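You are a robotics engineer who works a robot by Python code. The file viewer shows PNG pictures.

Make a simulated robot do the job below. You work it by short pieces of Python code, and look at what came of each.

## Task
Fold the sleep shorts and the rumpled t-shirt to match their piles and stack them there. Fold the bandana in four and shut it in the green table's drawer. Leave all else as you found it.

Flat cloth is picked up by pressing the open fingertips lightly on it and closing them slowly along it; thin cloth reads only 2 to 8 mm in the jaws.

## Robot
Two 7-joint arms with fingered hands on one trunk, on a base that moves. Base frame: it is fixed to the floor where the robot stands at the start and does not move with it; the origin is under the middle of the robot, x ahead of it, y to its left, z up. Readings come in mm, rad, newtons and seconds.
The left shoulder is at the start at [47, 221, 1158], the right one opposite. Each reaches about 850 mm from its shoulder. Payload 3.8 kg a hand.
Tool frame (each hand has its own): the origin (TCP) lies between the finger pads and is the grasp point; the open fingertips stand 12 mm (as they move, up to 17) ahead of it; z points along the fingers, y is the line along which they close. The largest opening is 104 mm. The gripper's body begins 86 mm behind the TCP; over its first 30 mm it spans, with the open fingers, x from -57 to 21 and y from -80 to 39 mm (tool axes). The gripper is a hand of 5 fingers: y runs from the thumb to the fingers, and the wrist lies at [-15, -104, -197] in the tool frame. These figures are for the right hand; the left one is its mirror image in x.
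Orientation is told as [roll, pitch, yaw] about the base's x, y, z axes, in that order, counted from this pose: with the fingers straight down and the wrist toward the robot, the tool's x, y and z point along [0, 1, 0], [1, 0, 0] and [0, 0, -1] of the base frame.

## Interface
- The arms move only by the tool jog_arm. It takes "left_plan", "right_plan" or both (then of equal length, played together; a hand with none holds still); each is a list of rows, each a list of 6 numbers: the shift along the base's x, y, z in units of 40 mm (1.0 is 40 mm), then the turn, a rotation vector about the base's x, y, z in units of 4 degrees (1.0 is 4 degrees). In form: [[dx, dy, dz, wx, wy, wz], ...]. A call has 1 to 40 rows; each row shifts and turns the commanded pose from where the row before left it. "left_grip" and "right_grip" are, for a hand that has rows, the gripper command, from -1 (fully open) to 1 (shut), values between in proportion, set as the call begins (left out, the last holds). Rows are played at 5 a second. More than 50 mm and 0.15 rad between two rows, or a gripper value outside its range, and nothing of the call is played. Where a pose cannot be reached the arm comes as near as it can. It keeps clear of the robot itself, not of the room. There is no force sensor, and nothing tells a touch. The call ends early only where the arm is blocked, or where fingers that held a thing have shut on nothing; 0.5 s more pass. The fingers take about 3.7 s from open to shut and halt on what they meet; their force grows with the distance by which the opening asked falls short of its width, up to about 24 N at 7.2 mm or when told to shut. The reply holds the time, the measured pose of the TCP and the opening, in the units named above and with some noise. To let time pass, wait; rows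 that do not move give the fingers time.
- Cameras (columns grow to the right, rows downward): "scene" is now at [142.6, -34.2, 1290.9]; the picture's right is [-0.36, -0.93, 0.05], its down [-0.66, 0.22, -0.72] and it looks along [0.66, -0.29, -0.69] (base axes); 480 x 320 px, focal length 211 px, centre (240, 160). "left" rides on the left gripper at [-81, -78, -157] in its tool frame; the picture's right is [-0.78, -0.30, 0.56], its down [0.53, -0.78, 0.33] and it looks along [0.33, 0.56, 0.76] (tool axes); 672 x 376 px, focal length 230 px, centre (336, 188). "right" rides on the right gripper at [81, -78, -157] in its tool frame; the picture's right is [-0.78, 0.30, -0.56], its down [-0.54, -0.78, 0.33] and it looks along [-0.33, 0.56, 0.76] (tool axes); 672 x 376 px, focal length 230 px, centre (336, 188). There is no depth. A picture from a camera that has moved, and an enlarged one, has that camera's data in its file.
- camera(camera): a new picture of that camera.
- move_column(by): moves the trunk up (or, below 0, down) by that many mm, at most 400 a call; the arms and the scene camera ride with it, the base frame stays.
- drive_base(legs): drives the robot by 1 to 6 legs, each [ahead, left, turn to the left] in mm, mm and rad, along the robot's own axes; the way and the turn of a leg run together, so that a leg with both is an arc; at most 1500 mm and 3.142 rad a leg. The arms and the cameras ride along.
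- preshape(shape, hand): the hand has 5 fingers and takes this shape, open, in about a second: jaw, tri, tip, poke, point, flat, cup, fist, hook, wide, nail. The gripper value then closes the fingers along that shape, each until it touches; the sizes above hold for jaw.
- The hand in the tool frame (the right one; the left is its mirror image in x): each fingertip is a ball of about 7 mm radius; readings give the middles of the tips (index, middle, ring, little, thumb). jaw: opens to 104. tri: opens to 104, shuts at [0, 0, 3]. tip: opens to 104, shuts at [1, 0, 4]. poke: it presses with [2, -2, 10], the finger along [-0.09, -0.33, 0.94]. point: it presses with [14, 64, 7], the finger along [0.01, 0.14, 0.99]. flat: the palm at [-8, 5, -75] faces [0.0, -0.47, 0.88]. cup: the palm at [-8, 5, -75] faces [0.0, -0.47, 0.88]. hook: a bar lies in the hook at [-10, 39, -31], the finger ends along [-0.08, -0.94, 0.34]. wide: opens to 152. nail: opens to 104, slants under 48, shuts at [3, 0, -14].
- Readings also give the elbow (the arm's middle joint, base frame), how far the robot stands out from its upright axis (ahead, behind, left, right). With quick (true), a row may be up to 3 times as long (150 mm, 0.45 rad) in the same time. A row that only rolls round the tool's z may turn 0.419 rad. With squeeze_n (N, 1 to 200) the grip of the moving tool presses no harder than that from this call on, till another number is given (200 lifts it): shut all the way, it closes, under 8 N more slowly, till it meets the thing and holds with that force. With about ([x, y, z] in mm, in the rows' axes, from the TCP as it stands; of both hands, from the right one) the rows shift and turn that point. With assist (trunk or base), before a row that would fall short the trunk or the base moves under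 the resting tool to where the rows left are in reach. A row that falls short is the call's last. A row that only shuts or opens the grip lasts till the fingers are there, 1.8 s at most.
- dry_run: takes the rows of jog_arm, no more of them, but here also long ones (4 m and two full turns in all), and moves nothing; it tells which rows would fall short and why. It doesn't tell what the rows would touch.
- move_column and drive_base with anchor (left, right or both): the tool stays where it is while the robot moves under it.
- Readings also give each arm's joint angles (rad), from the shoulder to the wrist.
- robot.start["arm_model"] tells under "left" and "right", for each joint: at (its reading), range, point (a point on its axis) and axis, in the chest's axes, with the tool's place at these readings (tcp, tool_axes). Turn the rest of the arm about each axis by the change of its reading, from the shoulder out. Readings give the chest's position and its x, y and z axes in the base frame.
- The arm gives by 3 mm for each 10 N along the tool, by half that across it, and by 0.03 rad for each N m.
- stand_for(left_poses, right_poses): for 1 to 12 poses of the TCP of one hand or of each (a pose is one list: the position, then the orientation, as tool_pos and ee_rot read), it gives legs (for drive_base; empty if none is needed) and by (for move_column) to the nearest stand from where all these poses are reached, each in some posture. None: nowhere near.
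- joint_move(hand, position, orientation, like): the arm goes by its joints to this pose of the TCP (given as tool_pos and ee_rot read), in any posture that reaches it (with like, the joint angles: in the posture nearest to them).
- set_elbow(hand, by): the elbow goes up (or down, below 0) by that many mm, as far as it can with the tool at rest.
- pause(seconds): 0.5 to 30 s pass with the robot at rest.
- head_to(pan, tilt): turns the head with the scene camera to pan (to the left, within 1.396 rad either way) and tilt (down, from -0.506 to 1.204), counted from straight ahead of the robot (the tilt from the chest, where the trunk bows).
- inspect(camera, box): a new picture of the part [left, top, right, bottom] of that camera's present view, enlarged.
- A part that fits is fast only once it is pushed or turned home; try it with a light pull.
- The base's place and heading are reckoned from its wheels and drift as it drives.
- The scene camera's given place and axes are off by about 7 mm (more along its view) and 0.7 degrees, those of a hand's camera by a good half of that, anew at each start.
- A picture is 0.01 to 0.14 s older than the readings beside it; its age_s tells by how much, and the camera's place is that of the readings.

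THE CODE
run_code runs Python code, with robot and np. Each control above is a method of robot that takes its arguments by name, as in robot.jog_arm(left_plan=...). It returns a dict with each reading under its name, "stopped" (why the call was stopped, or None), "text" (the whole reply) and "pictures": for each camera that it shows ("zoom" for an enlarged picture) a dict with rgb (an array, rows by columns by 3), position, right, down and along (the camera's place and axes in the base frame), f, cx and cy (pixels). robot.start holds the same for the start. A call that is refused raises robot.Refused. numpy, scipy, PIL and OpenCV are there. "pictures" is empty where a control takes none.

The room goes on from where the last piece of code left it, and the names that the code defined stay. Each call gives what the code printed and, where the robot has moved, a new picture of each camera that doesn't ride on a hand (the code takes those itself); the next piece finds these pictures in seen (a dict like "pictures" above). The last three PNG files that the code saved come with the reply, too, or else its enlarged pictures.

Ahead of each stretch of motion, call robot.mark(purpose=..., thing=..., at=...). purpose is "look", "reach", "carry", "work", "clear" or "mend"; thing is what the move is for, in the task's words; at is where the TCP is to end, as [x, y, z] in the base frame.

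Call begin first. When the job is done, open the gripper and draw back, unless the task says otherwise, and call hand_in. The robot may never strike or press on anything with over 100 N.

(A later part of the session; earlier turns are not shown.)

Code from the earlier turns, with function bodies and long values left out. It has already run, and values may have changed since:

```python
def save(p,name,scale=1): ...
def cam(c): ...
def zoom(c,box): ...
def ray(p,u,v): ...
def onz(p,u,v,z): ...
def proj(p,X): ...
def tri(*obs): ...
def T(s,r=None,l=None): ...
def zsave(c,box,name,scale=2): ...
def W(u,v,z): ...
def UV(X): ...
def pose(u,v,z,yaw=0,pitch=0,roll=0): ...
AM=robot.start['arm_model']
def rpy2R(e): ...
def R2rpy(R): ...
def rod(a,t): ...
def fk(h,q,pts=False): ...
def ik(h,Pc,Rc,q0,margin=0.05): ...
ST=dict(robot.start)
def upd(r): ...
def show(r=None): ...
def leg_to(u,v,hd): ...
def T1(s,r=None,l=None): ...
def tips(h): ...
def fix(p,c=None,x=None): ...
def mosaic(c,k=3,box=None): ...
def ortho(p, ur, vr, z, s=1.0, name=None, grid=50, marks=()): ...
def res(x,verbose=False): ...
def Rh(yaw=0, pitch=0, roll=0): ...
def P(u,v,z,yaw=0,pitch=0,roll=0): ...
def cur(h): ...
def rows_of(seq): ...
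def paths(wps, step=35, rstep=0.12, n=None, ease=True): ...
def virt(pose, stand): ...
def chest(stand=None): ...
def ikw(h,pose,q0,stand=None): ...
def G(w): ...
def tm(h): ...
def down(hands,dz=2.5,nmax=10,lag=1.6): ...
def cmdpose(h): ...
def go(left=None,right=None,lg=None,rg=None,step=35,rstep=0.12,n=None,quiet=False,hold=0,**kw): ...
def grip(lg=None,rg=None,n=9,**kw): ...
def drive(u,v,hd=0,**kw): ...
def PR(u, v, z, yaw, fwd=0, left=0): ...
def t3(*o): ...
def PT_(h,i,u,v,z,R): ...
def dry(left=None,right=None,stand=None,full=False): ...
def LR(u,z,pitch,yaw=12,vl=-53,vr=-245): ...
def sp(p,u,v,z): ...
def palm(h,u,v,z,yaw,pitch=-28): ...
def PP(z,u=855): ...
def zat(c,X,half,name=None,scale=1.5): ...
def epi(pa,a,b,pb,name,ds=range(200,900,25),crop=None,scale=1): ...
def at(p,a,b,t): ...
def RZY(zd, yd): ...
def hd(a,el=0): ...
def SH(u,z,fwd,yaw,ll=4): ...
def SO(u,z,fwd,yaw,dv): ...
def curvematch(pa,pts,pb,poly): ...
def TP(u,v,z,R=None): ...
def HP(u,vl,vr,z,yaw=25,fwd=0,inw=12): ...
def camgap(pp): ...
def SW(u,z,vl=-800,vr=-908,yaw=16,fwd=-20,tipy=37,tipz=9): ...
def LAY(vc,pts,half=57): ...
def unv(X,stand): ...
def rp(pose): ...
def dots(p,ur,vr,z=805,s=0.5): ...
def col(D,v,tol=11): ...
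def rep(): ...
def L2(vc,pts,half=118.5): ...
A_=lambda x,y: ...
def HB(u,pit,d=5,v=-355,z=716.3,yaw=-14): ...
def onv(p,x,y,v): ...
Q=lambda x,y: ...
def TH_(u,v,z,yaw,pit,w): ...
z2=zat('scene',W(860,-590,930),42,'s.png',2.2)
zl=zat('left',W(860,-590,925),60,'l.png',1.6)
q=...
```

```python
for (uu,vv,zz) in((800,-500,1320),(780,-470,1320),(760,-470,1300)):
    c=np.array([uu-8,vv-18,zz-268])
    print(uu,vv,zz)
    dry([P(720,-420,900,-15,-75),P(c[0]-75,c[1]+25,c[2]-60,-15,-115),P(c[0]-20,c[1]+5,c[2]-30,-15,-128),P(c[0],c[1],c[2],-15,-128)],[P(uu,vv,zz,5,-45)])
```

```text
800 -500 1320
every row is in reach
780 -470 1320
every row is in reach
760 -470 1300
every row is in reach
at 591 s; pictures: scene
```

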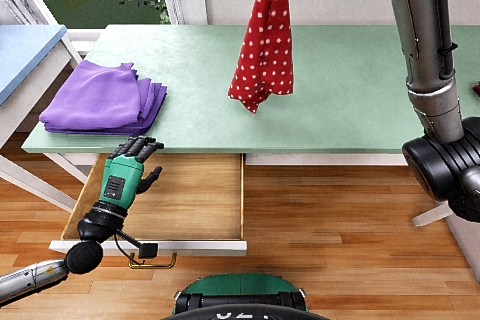

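```python
Lp=[P(700,-390,930,-15,-75),P(690,-450,1000,-15,-105),P(705,-490,1045,-15,-120)]
Rp=[P(865,-580,1260,5,-45),P(830,-535,1320,5,-45),P(800,-500,1365,5,-45)]
if dry(Lp+[P(792,-518,1098,-15,-128)],Rp):
    robot.mark(purpose='mend',thing='bandana',at=list(W(792,-518,1098)))
    go(Lp,Rp,lg=G(56),step=20,rstep=0.1,hold=3)
    z2=zat('scene',W(790,-500,1080),75,'s.png',2.2)
    pl=fix(cam('left'),'left');save(pl,'l0.png',1.5)
    zl=zat('left',W(790,-500,1080),90,'l.png',1.6)
```

```text
every row is in reach
left uvz [ 705.  -490.  1045.4] rot [3.14, -1.05, 3.11] w 54.5 q [0.23, 0.58, -0.9, 1.93, -2.46, -1.3, 2.44]
right uvz [ 799.7 -498.9 1365.4] rot [-0.0, -0.79, 0.32] w 0.0 q [1.97, 0.2, -0.96, 1.79, 0.5, -1.76, 1.03]
t 594.7 base [419.1, -466.4, 0.232] uv [ 301.7 -549.7    0. ] chest [426.5, -463.3, 1159.2] bow 0.134 out [520.0, 360.0, 430.0, 320.0]
at 598 s; pictures: scene, s.png, l0.png, l.png
```

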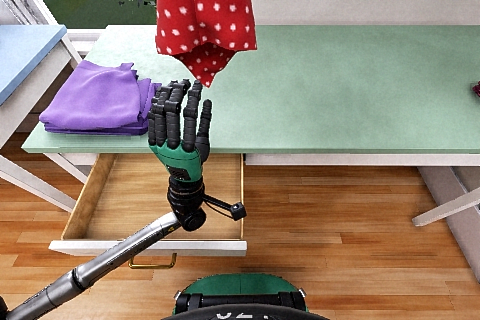

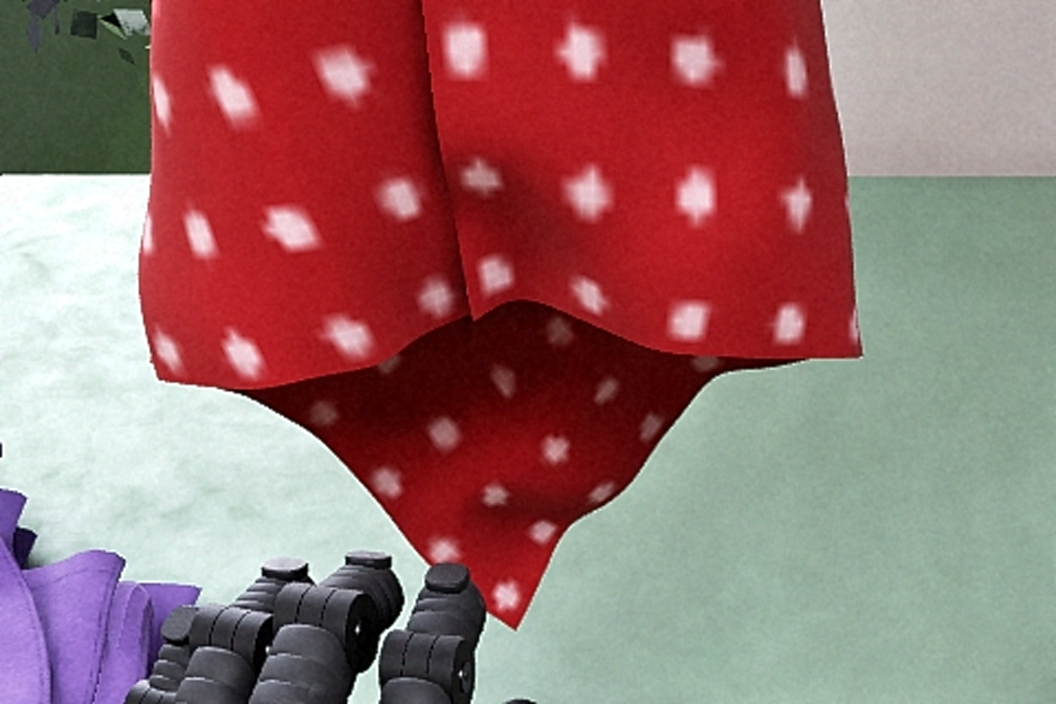

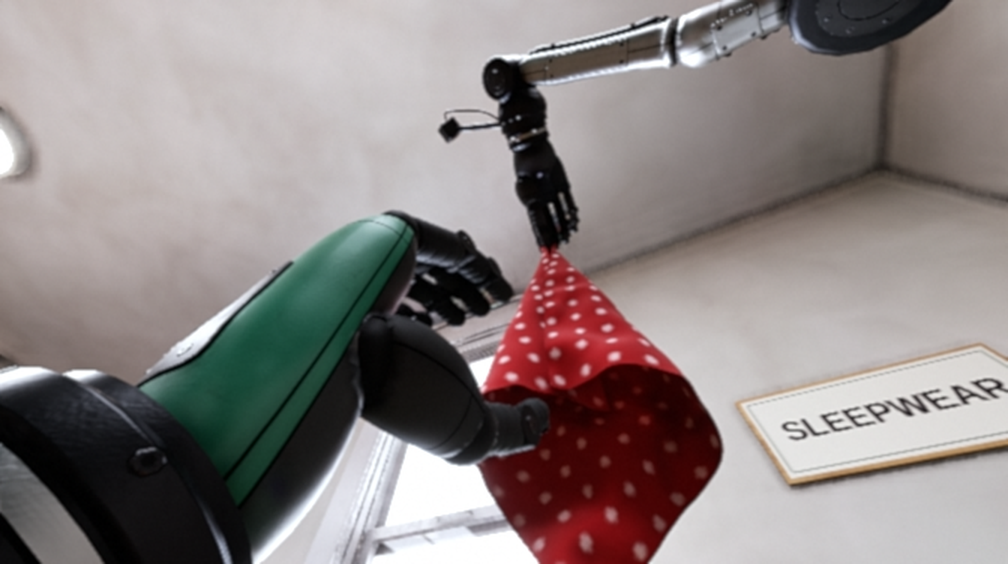

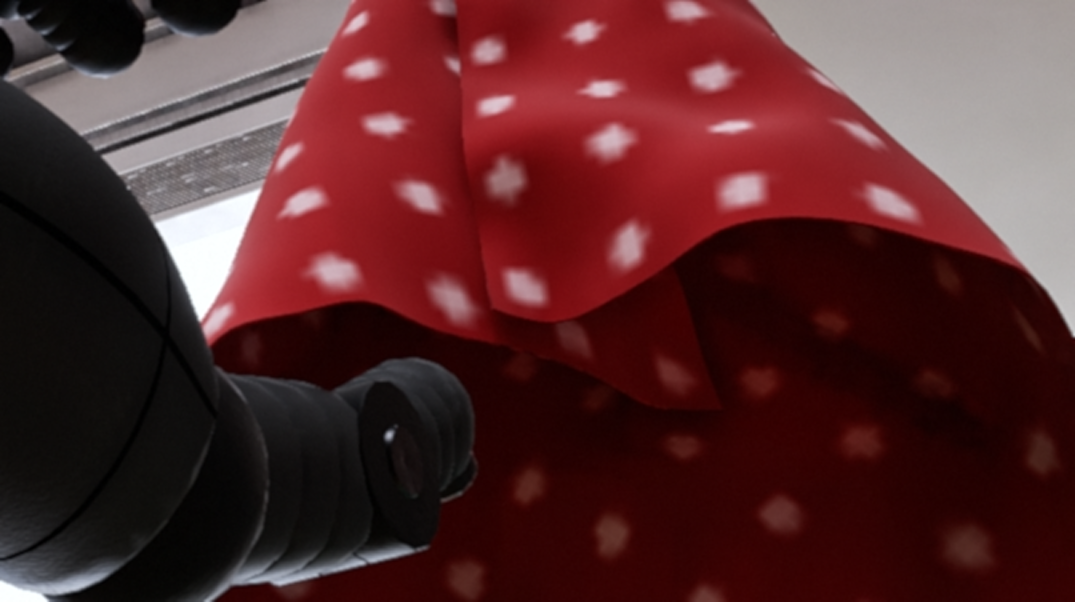

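```python
R_={}
for nm,a,b in(('corner',(473,321),(492,307)),('d13,13',(495,273),(524,287)),('d13,12',(588,294),(629,245)),('d13,11',(689,321),(742,190)),('d12,13',(481,177),(505,179)),('d12,12',(588,192),(611,142)),('d12,11',(696,195),(730,127)),('La',(436,297),(451,298)),('Lc',(347,336),(333,272))):
    X,e=tri((z2,*a),(zl,*b));R_[nm]=X;print(nm,UV(X),np.round(e,1))
def ray(p,x,y):
    d=p['along']+p['right']*(x-p['cx'])/p['f']+p['down']*(y-p['cy'])/p['f'];return p['position'],d/np.linalg.norm(d)
def nxt(X,x,y,L):
    o,d=ray(zl,x,y);b=(X-o)@d;c=np.linalg.norm(X-o)**2-L*L;D=max(b*b-c,0)**.5;return [o+(b+s*D)*d for s in(-1,1)]
a=nxt(R_['La'],573,339,23.3);print([UV(x) for x in a])
b=nxt(a[1],674,375,23.3);print([UV(x) for x in b])
print(UV(zl['position']),tm('left'))
```

```text
corner [ 789.5 -489.4 1081.3] [ 8.3 10.3]
d13,13 [ 795.2 -495.  1089.2] [7.6 9. ]
d13,12 [ 789.8 -516.8 1087. ] [ 9.  11.2]
d13,11 [ 782.1 -539.8 1084.6] [ 8.  10.5]
d12,13 [ 788.6 -496.  1112.5] [8.7 9.1]
d12,12 [ 785.8 -519.  1110.5] [9.  9.8]
d12,11 [ 789.  -541.9 1108.2] [7.9 9.1]
La [ 789.9 -481.6 1086.7] [8.  9.6]
Lc [ 774.4 -463.3 1086.4] [ 8.8 10.4]
[array([ 800.8, -503.2, 1078.7]), array([ 800.8, -503.2, 1078.7])]
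[array([ 797.8, -519.9, 1062.8]), array([ 819. , -517.7, 1079.9])]
[ 594.8 -541.   899.5] [array([ 689.9, -492.1, 1077.8]), array([ 694.5, -476. , 1078.4]), array([ 694.8, -459.3, 1076.8]), array([ 689.2, -440.7, 1071.7]), array([ 724.5, -495.3, 1015.5])]
at 598 s; pictures: none, as the robot has not moved
```

```python
S=[P(765,-518,1066,-12,-128),P(787,-521,1082,-10,-130),P(787,-521,1098,-10,-130)]
if dry(S,None):
    go(S,lg=G(50),step=14)
    print(tm('left'))
    z2=zat('scene',W(790,-500,1080),60,'s.png',2.2)
    zl=zat('left',W(790,-510,1085),90,'l.png',1.6)
```

```text
every row is in reach
left uvz [ 787.4 -521.3 1098.7] rot [3.14, -0.88, -3.09] w 49.9 q [0.56, 0.35, -0.92, 1.62, -2.45, -1.35, 2.43]
right uvz [ 799.8 -498.8 1365.5] rot [-0.0, -0.79, 0.32] w 0.0 q [1.97, 0.2, -0.96, 1.78, 0.51, -1.77, 1.02]
t 600.1 base [419.1, -466.4, 0.232] uv [ 301.7 -549.7    0. ] chest [427.0, -463.3, 1158.7] bow 0.135 out [520.0, 360.0, 370.0, 320.0]
[array([ 769. , -524.4, 1126.2]), array([ 772.1, -508.1, 1125.6]), array([ 771.3, -491.1, 1124.4]), array([ 764.2, -473.4, 1117.7]), array([ 810.8, -525.4, 1074.9])]
at 600 s; pictures: scene, s.png, l.png
```

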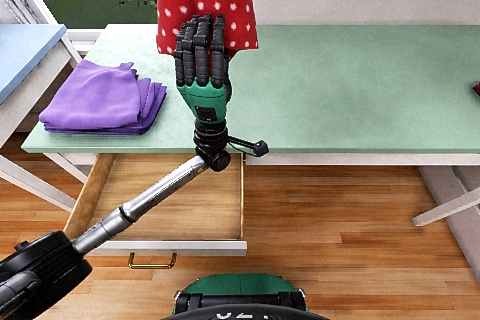

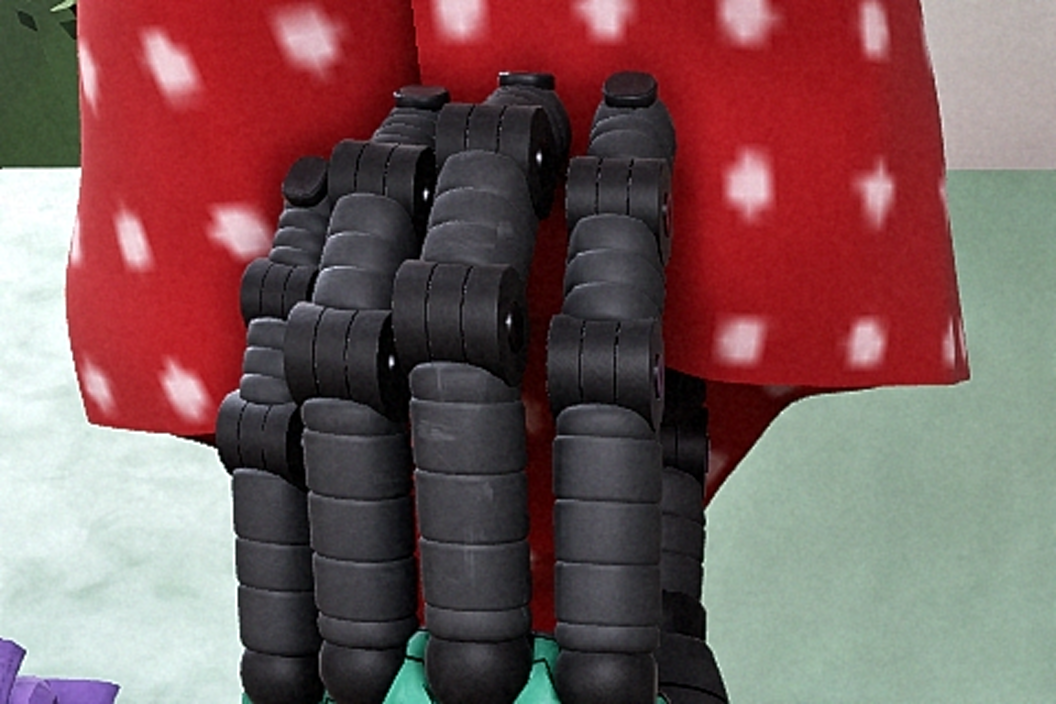

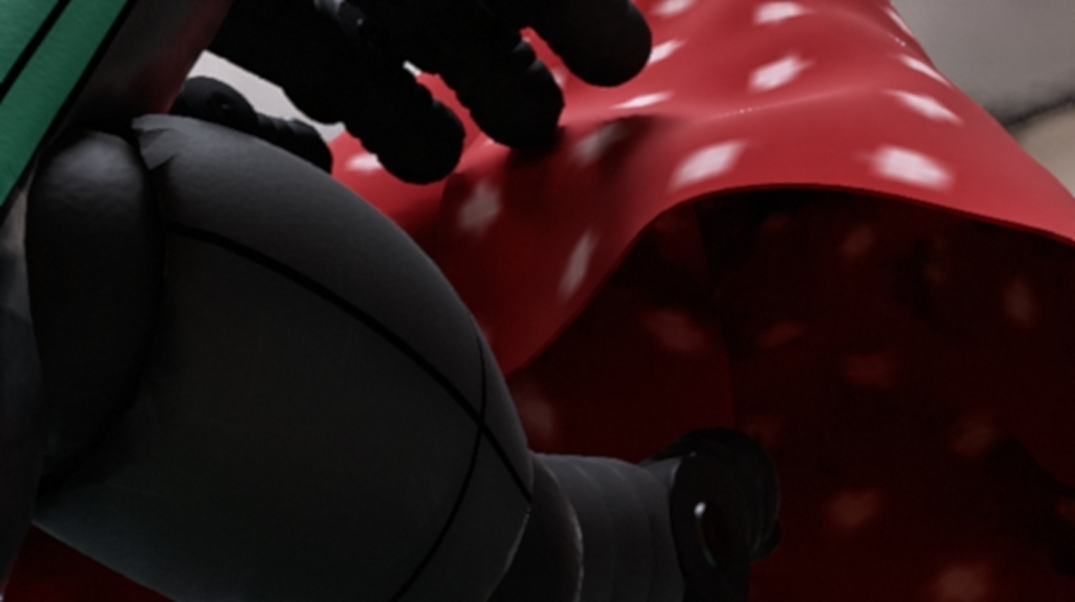

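```python
go([P(789,-519,1100,-10,-130)],lg=1,n=2,hold=8,squeeze_n=20)
print(ST['left_fingertips'])
z2=zat('scene',W(790,-500,1080),60,'s.png',2.2)
zl=zat('left',W(790,-510,1085),90,'l.png',1.6)
```

```text
left uvz [ 789.1 -518.9 1100.8] rot [3.14, -0.88, -3.09] w 0.0 q [0.56, 0.35, -0.92, 1.62, -2.44, -1.34, 2.43]
right uvz [ 799.9 -498.8 1365.4] rot [-0.0, -0.79, 0.32] w 0.0 q [1.97, 0.2, -0.96, 1.78, 0.51, -1.77, 1.02]
t 602.9 base [419.1, -466.4, 0.232] uv [ 301.7 -549.7    0. ] chest [427.1, -463.2, 1158.7] bow 0.135 out [520.0, 360.0, 380.0, 320.0]
[[-6.5, 4.0, 3.4], [11.1, 1.3, 4.4], [27.2, -0.1, 0.9], [42.7, 1.9, -12.0], [-0.5, -7.6, 3.6]]
at 606 s; pictures: scene, s.png, l.png
```

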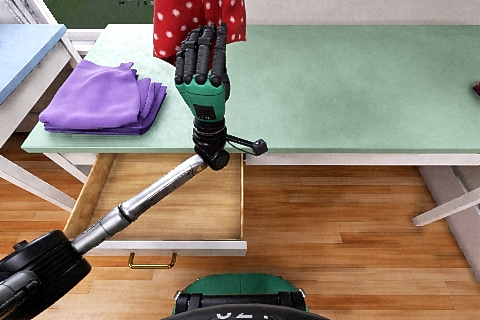

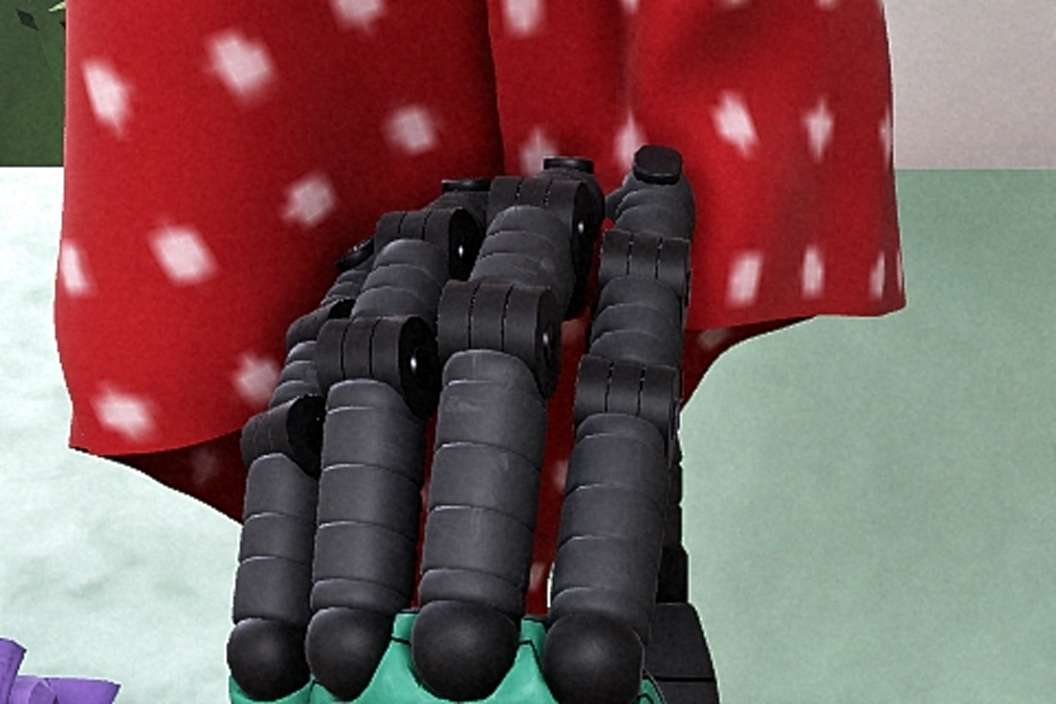

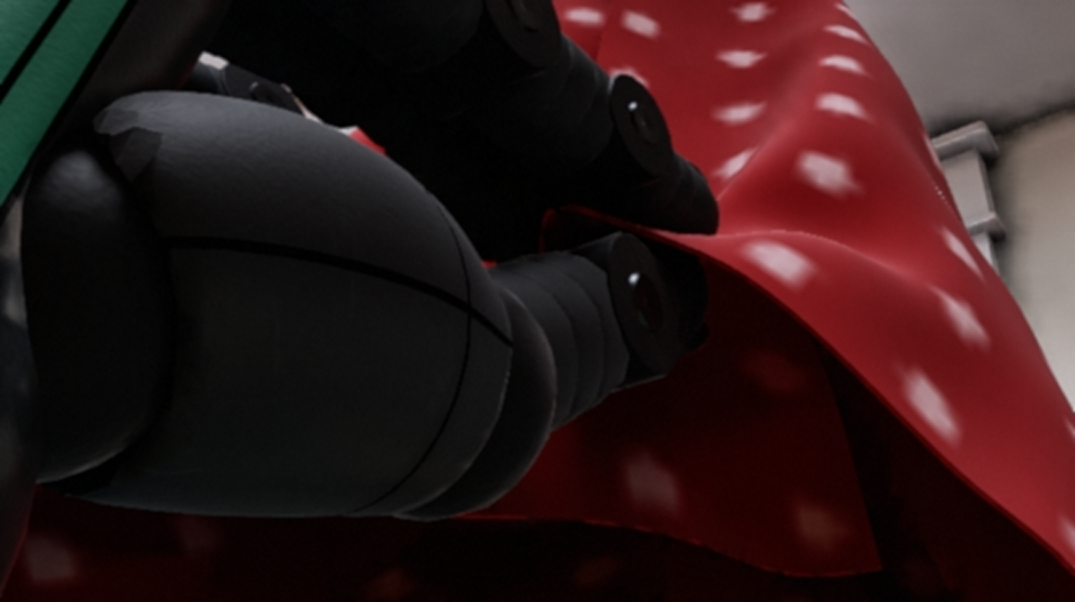

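```python
def SP(M,phi,az,ly,lp,ry,rp_,d=262):
    ph=np.radians(phi);a=np.radians(az)
    e=np.array([np.sin(ph)*np.cos(a),np.sin(ph)*np.sin(a),-np.cos(ph)])*d/2
    M=np.array(M,float);return P(*(M+e),ly,lp),P(*(M-e),ry,rp_)
K=[SP((790,-512,1215),16,135,-20,-122,15,-47),SP((800,-522,1190),36,112,-35,-110,32,-50),SP((820,-535,1165),56,100,-50,-97,50,-54),SP((840,-545,1145),75,93,-63,-84,68,-58),SP((850,-550,1135),90,90,-72,-72,80,-60)]
for k_ in K: print(UV(k_[0][0]),UV(k_[1][0]))
if dry([k[0] for k in K],[k[1] for k in K]):
    robot.mark(purpose='mend',thing='bandana',at=list(K[-1][0][0]))
    go([k[0] for k in K],[k[1] for k in K],step=16,rstep=0.08,hold=3)
    z2=zat('scene',W(850,-550,1000),150,'s.png',2.2)
    save(cam('left'),'l.png',1.5);save(cam('right'),'r.png',1.5)
```

```text
[ 764.5 -486.5 1089.1] [ 815.5 -537.5 1340.9]
[ 771.2 -450.6 1084. ] [ 828.8 -593.4 1296. ]
[ 801.1 -428.  1091.7] [ 838.9 -642.  1238.3]
[ 833.4 -418.6 1111.1] [ 846.6 -671.4 1178.9]
[ 850. -419. 1135.] [ 850. -681. 1135.]
left hand would fall short: row 3, 4, 5 (row 3: joint 7 at its end (1 is at the shoulder); short by 10.0 mm and 0.087 rad; another posture of the arm reaches the last pose; with assist the robot looks for a place from which the rows are in reach)
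at 606 s; pictures: scene
```

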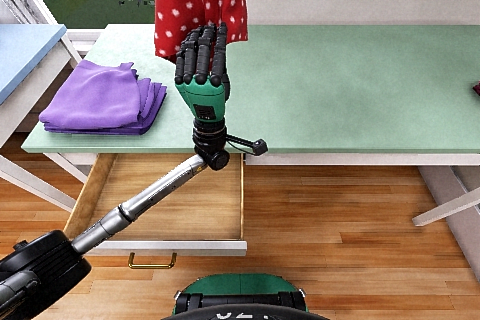

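```python
K=[SP((790,-512,1215),16,135,-10,-115,12,-46),SP((800,-522,1185),36,112,-12,-88,28,-48),SP((820,-535,1155),56,100,-20,-62,46,-50),SP((840,-545,1135),75,93,-42,-46,64,-50),SP((850,-550,1125),90,90,-68,-45,78,-50)]
if dry([k[0] for k in K],[k[1] for k in K]):
    robot.mark(purpose='mend',thing='bandana',at=list(K[-1][0][0]))
    go([k[0] for k in K],[k[1] for k in K],step=16,rstep=0.1,hold=3)
    z2=zat('scene',W(850,-550,1000),150,'s.png',2.2)
    save(cam('left'),'l.png',1.5);save(cam('right'),'r.png',1.5)
```

```text
every row is in reach
left uvz [ 849.4 -419.5 1125.3] rot [0.01, -0.79, -0.96] w 0.0 q [1.25, 1.09, -0.89, 1.72, 2.44, -0.78, -0.99]
right uvz [ 849.4 -679.5 1125.6] rot [0.0, -0.87, 1.6] w 0.0 q [0.98, 0.76, -0.4, 1.54, 2.22, -1.16, -0.98]
t 611.8 base [419.1, -466.5, 0.232] uv [ 301.7 -549.8    0. ] chest [427.1, -463.3, 1158.8] bow 0.134 out [600.0, 360.0, 540.0, 490.0]
at 612 s; pictures: scene, s.png, l.png, r.png
```

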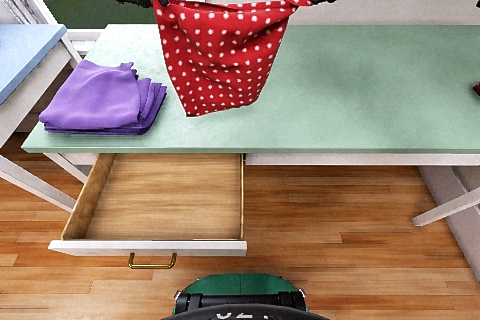

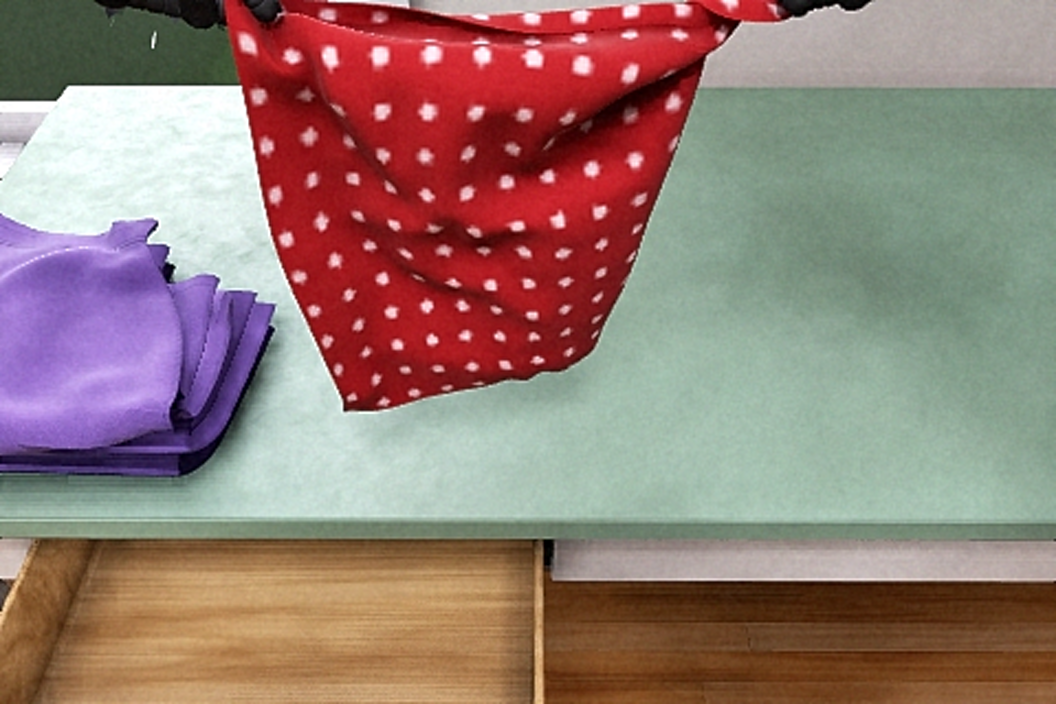

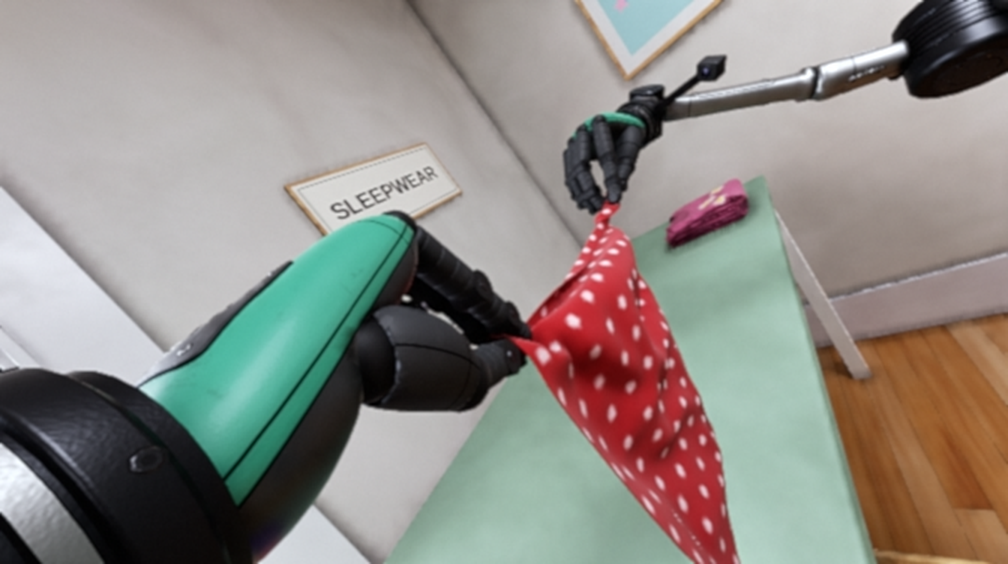

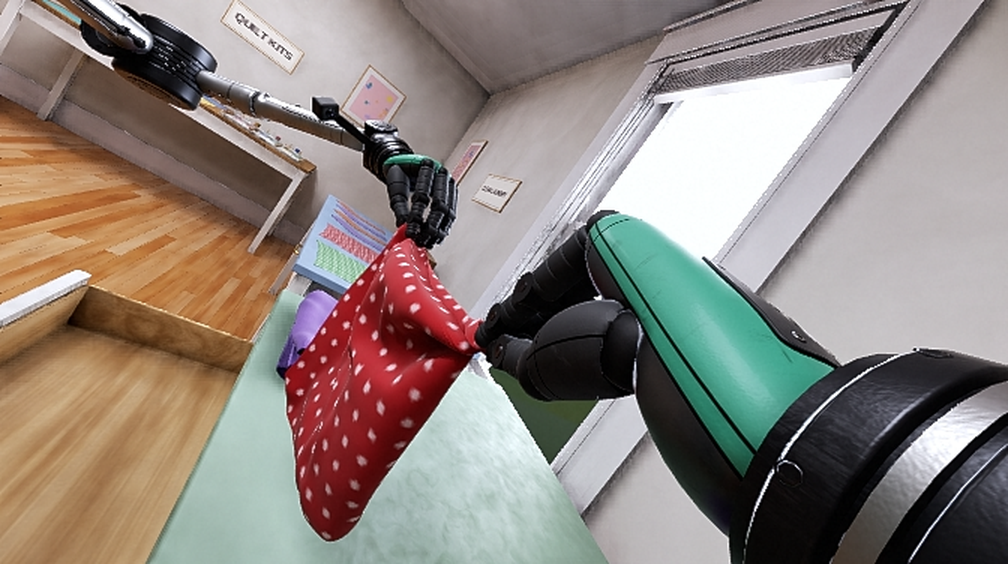

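```python
zl=zat('left',W(850,-640,1105),55,'l.png',1.6)
zr=zat('right',W(850,-650,1105),90,'r.png',1.6)
z2=zat('scene',W(850,-620,1100),60,'s.png',2.2)
```

```text
at 612 s; pictures: l.png, r.png, s.png
```

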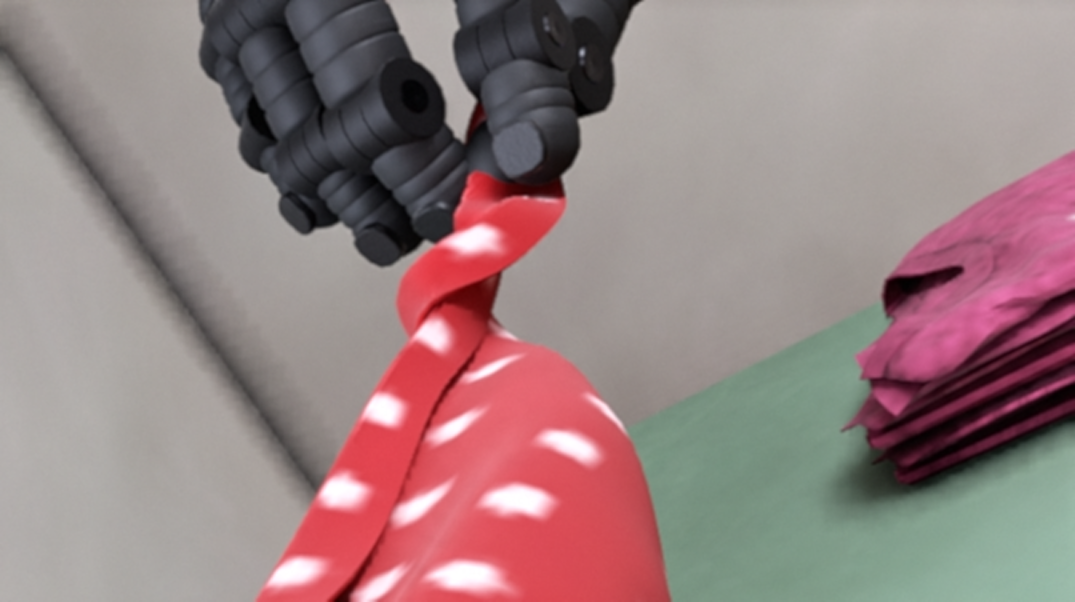

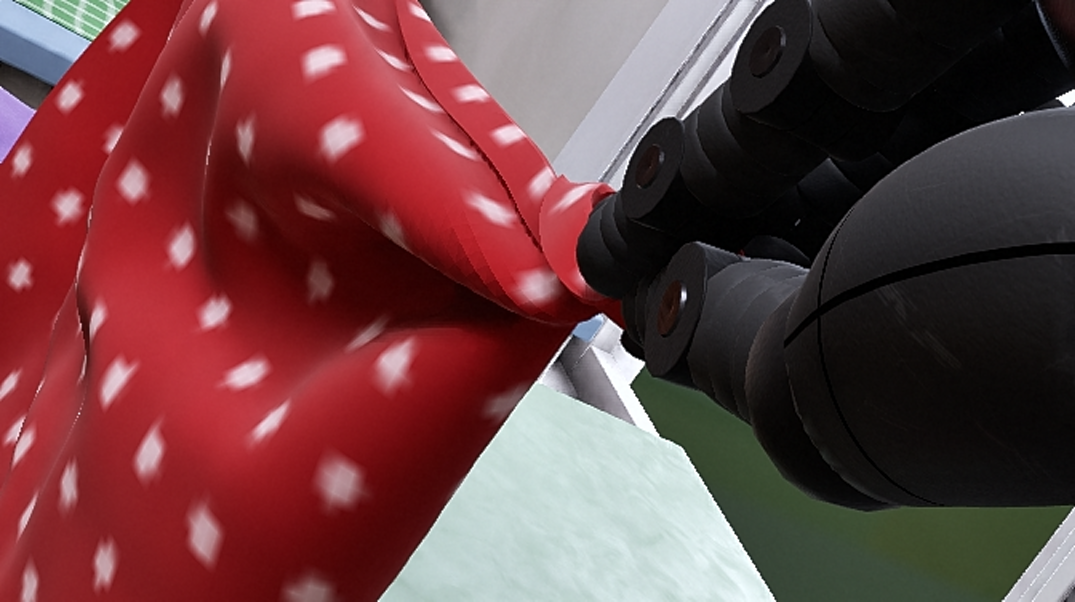

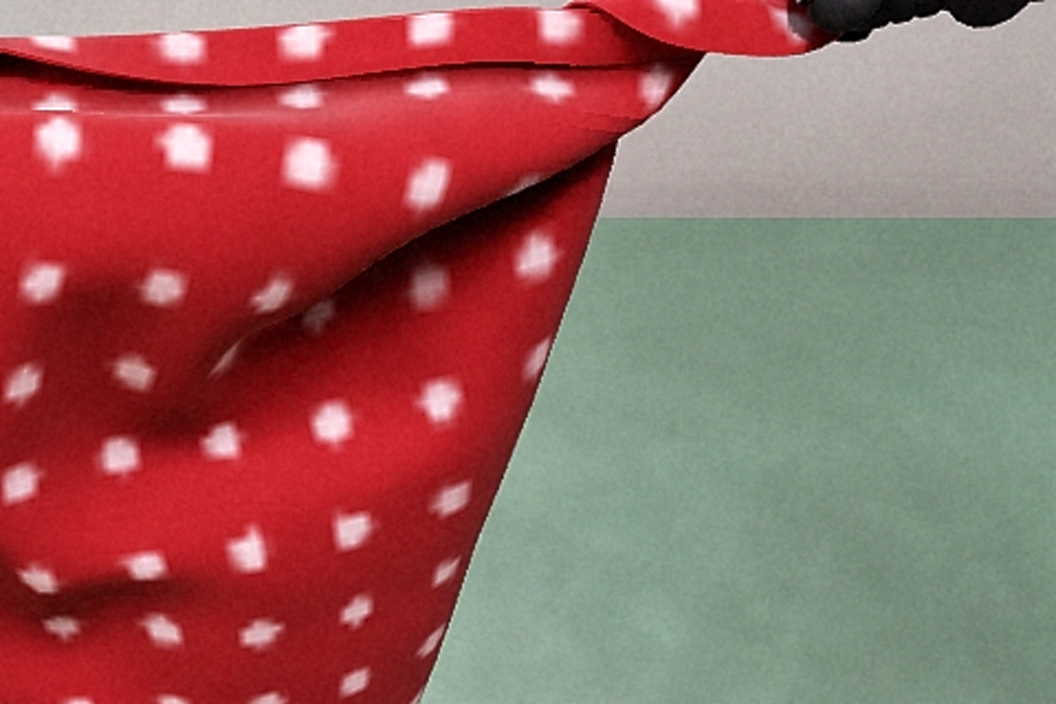

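```python
Lp=[P(870,-430,1118,-60,-45),P(900,-445,1110,-50,-45),P(930,-455,1105,-45,-42)]
Rp=[P(870,-690,1118,45,-45),P(900,-706,1110,5,-35),P(930,-717,1105,-30,-22)]
if dry(Lp,Rp):
    go(Lp,Rp,step=16,rstep=0.12,hold=3)
    z2=zat('scene',W(930,-585,1000),120,'s.png',2.2)
    save(cam('left'),'l.png',1.5);save(cam('right'),'r.png',1.5)
```

```text
every row is in reach
right off by [-0.7  2.3  1.6]
left uvz [ 930.  -456.5 1105.5] rot [0.0, -0.74, -0.57] w 0.0 q [1.6, 0.99, -1.37, 1.74, 1.7, -0.32, -0.17]
right uvz [ 929.3 -714.7 1106.6] rot [0.01, -0.38, -0.3] w 0.0 q [1.36, 0.44, -0.85, 1.71, 0.17, -1.87, 1.08]
t 616.5 base [419.1, -466.5, 0.232] uv [ 301.7 -549.8    0. ] chest [426.7, -463.4, 1159.2] bow 0.134 out [660.0, 360.0, 520.0, 400.0]
at 618 s; pictures: scene, s.png, l.png, r.png
```

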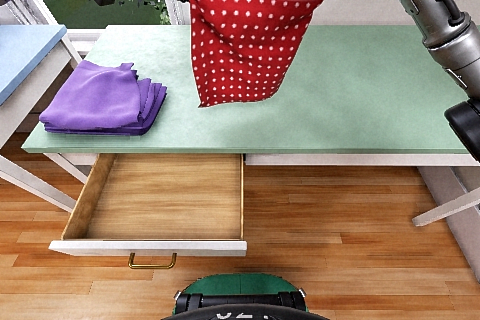

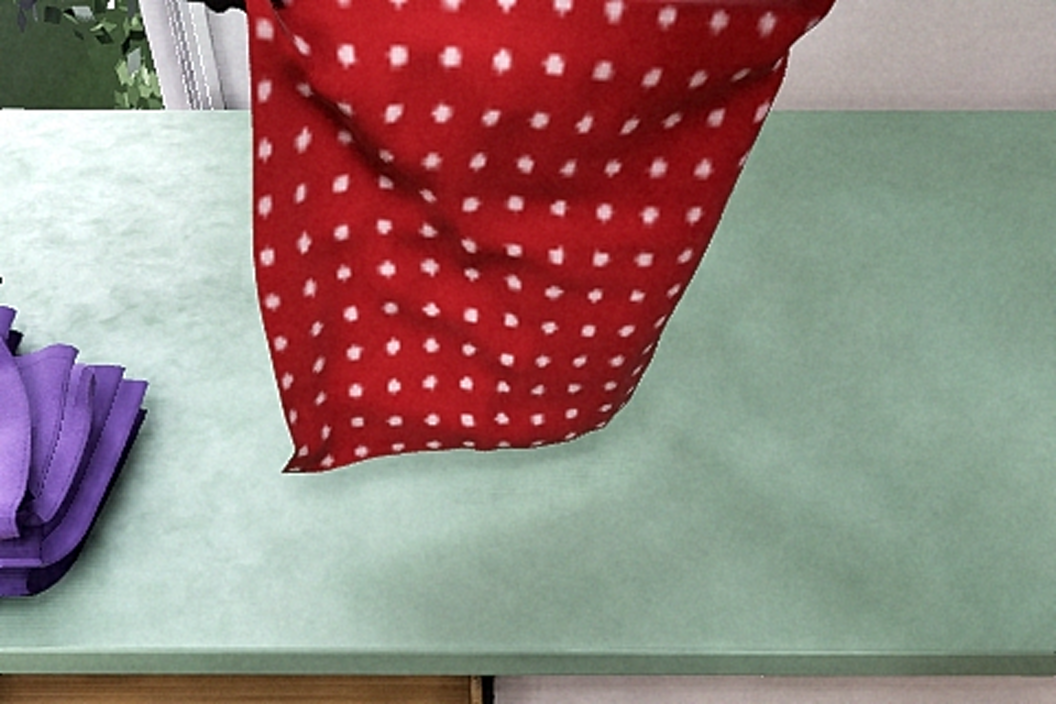

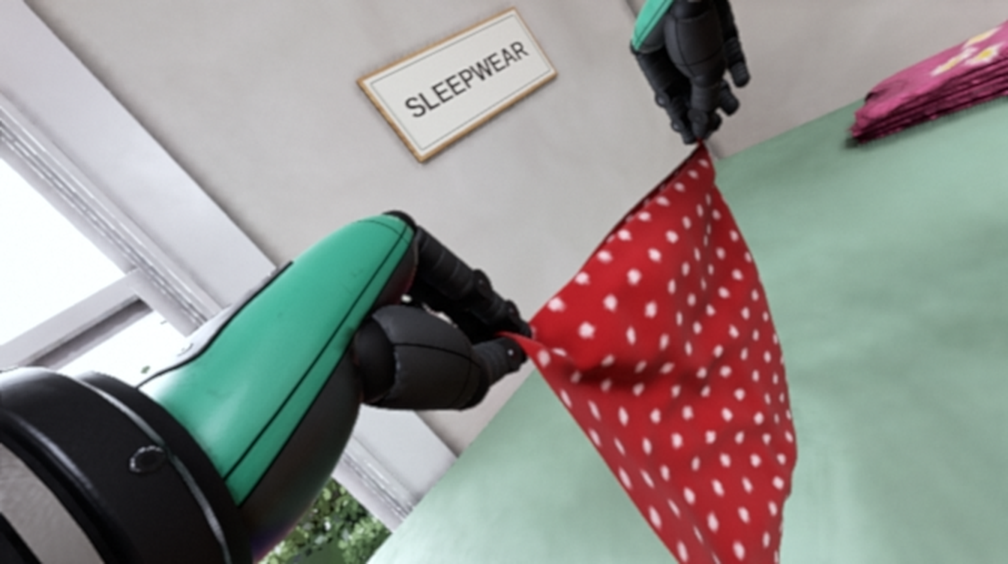

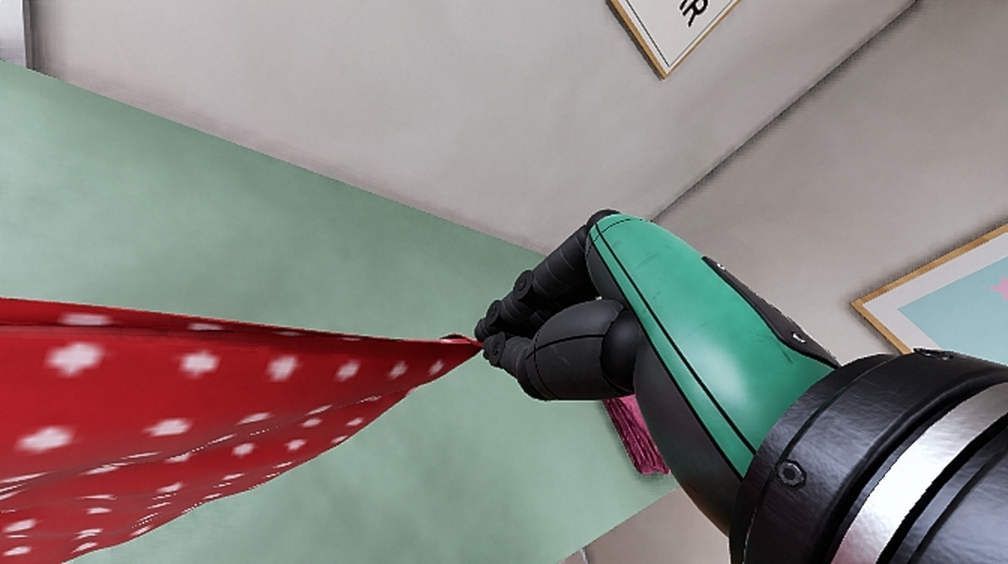

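```python
pts=[(945,1120,-45,-42,-28,-24),(1095,1112,-35,-48,-15,-40),(1100,1085,-35,-48,-15,-40),(1040,1040,-40,-45,-18,-35),(960,965,-50,-40,-24,-26),(885,890,-62,-34,-30,-18),(838,845,-70,-30,-35,-14)]
Lp=[P(u,-462,z_,a,b) for u,z_,a,b,c,d in pts];Rp=[P(u-6,-712,z_-4,c,d) for u,z_,a,b,c,d in pts]
if dry(Lp,Rp):
    robot.mark(purpose='mend',thing='bandana',at=list(Lp[-1][0]))
    go(Lp,Rp,step=20,rstep=0.1,hold=1)
    z2=zat('scene',W(950,-585,810),95,'s.png',2.2)
    save(cam('left'),'l.png',1.5);save(cam('right'),'r.png',1.5)
```

```text
every row is in reach
right off by [-0.4  1.9  0.7]
left uvz [ 837.7 -461.4  845.2] rot [0.0, -0.52, -0.99] w 0.0 q [0.9, 0.88, -1.03, 1.58, 2.14, -0.67, -1.22]
right uvz [ 831.6 -710.1  841.7] rot [0.0, -0.25, -0.38] w 0.0 q [0.81, 0.59, -1.02, 1.93, -0.03, -1.77, 1.48]
t 624.2 base [419.1, -466.5, 0.232] uv [ 301.7 -549.8    0. ] chest [427.0, -463.2, 1158.3] bow 0.135 out [590.0, 360.0, 510.0, 440.0]
at 627 s; pictures: scene, s.png, l.png, r.png
```

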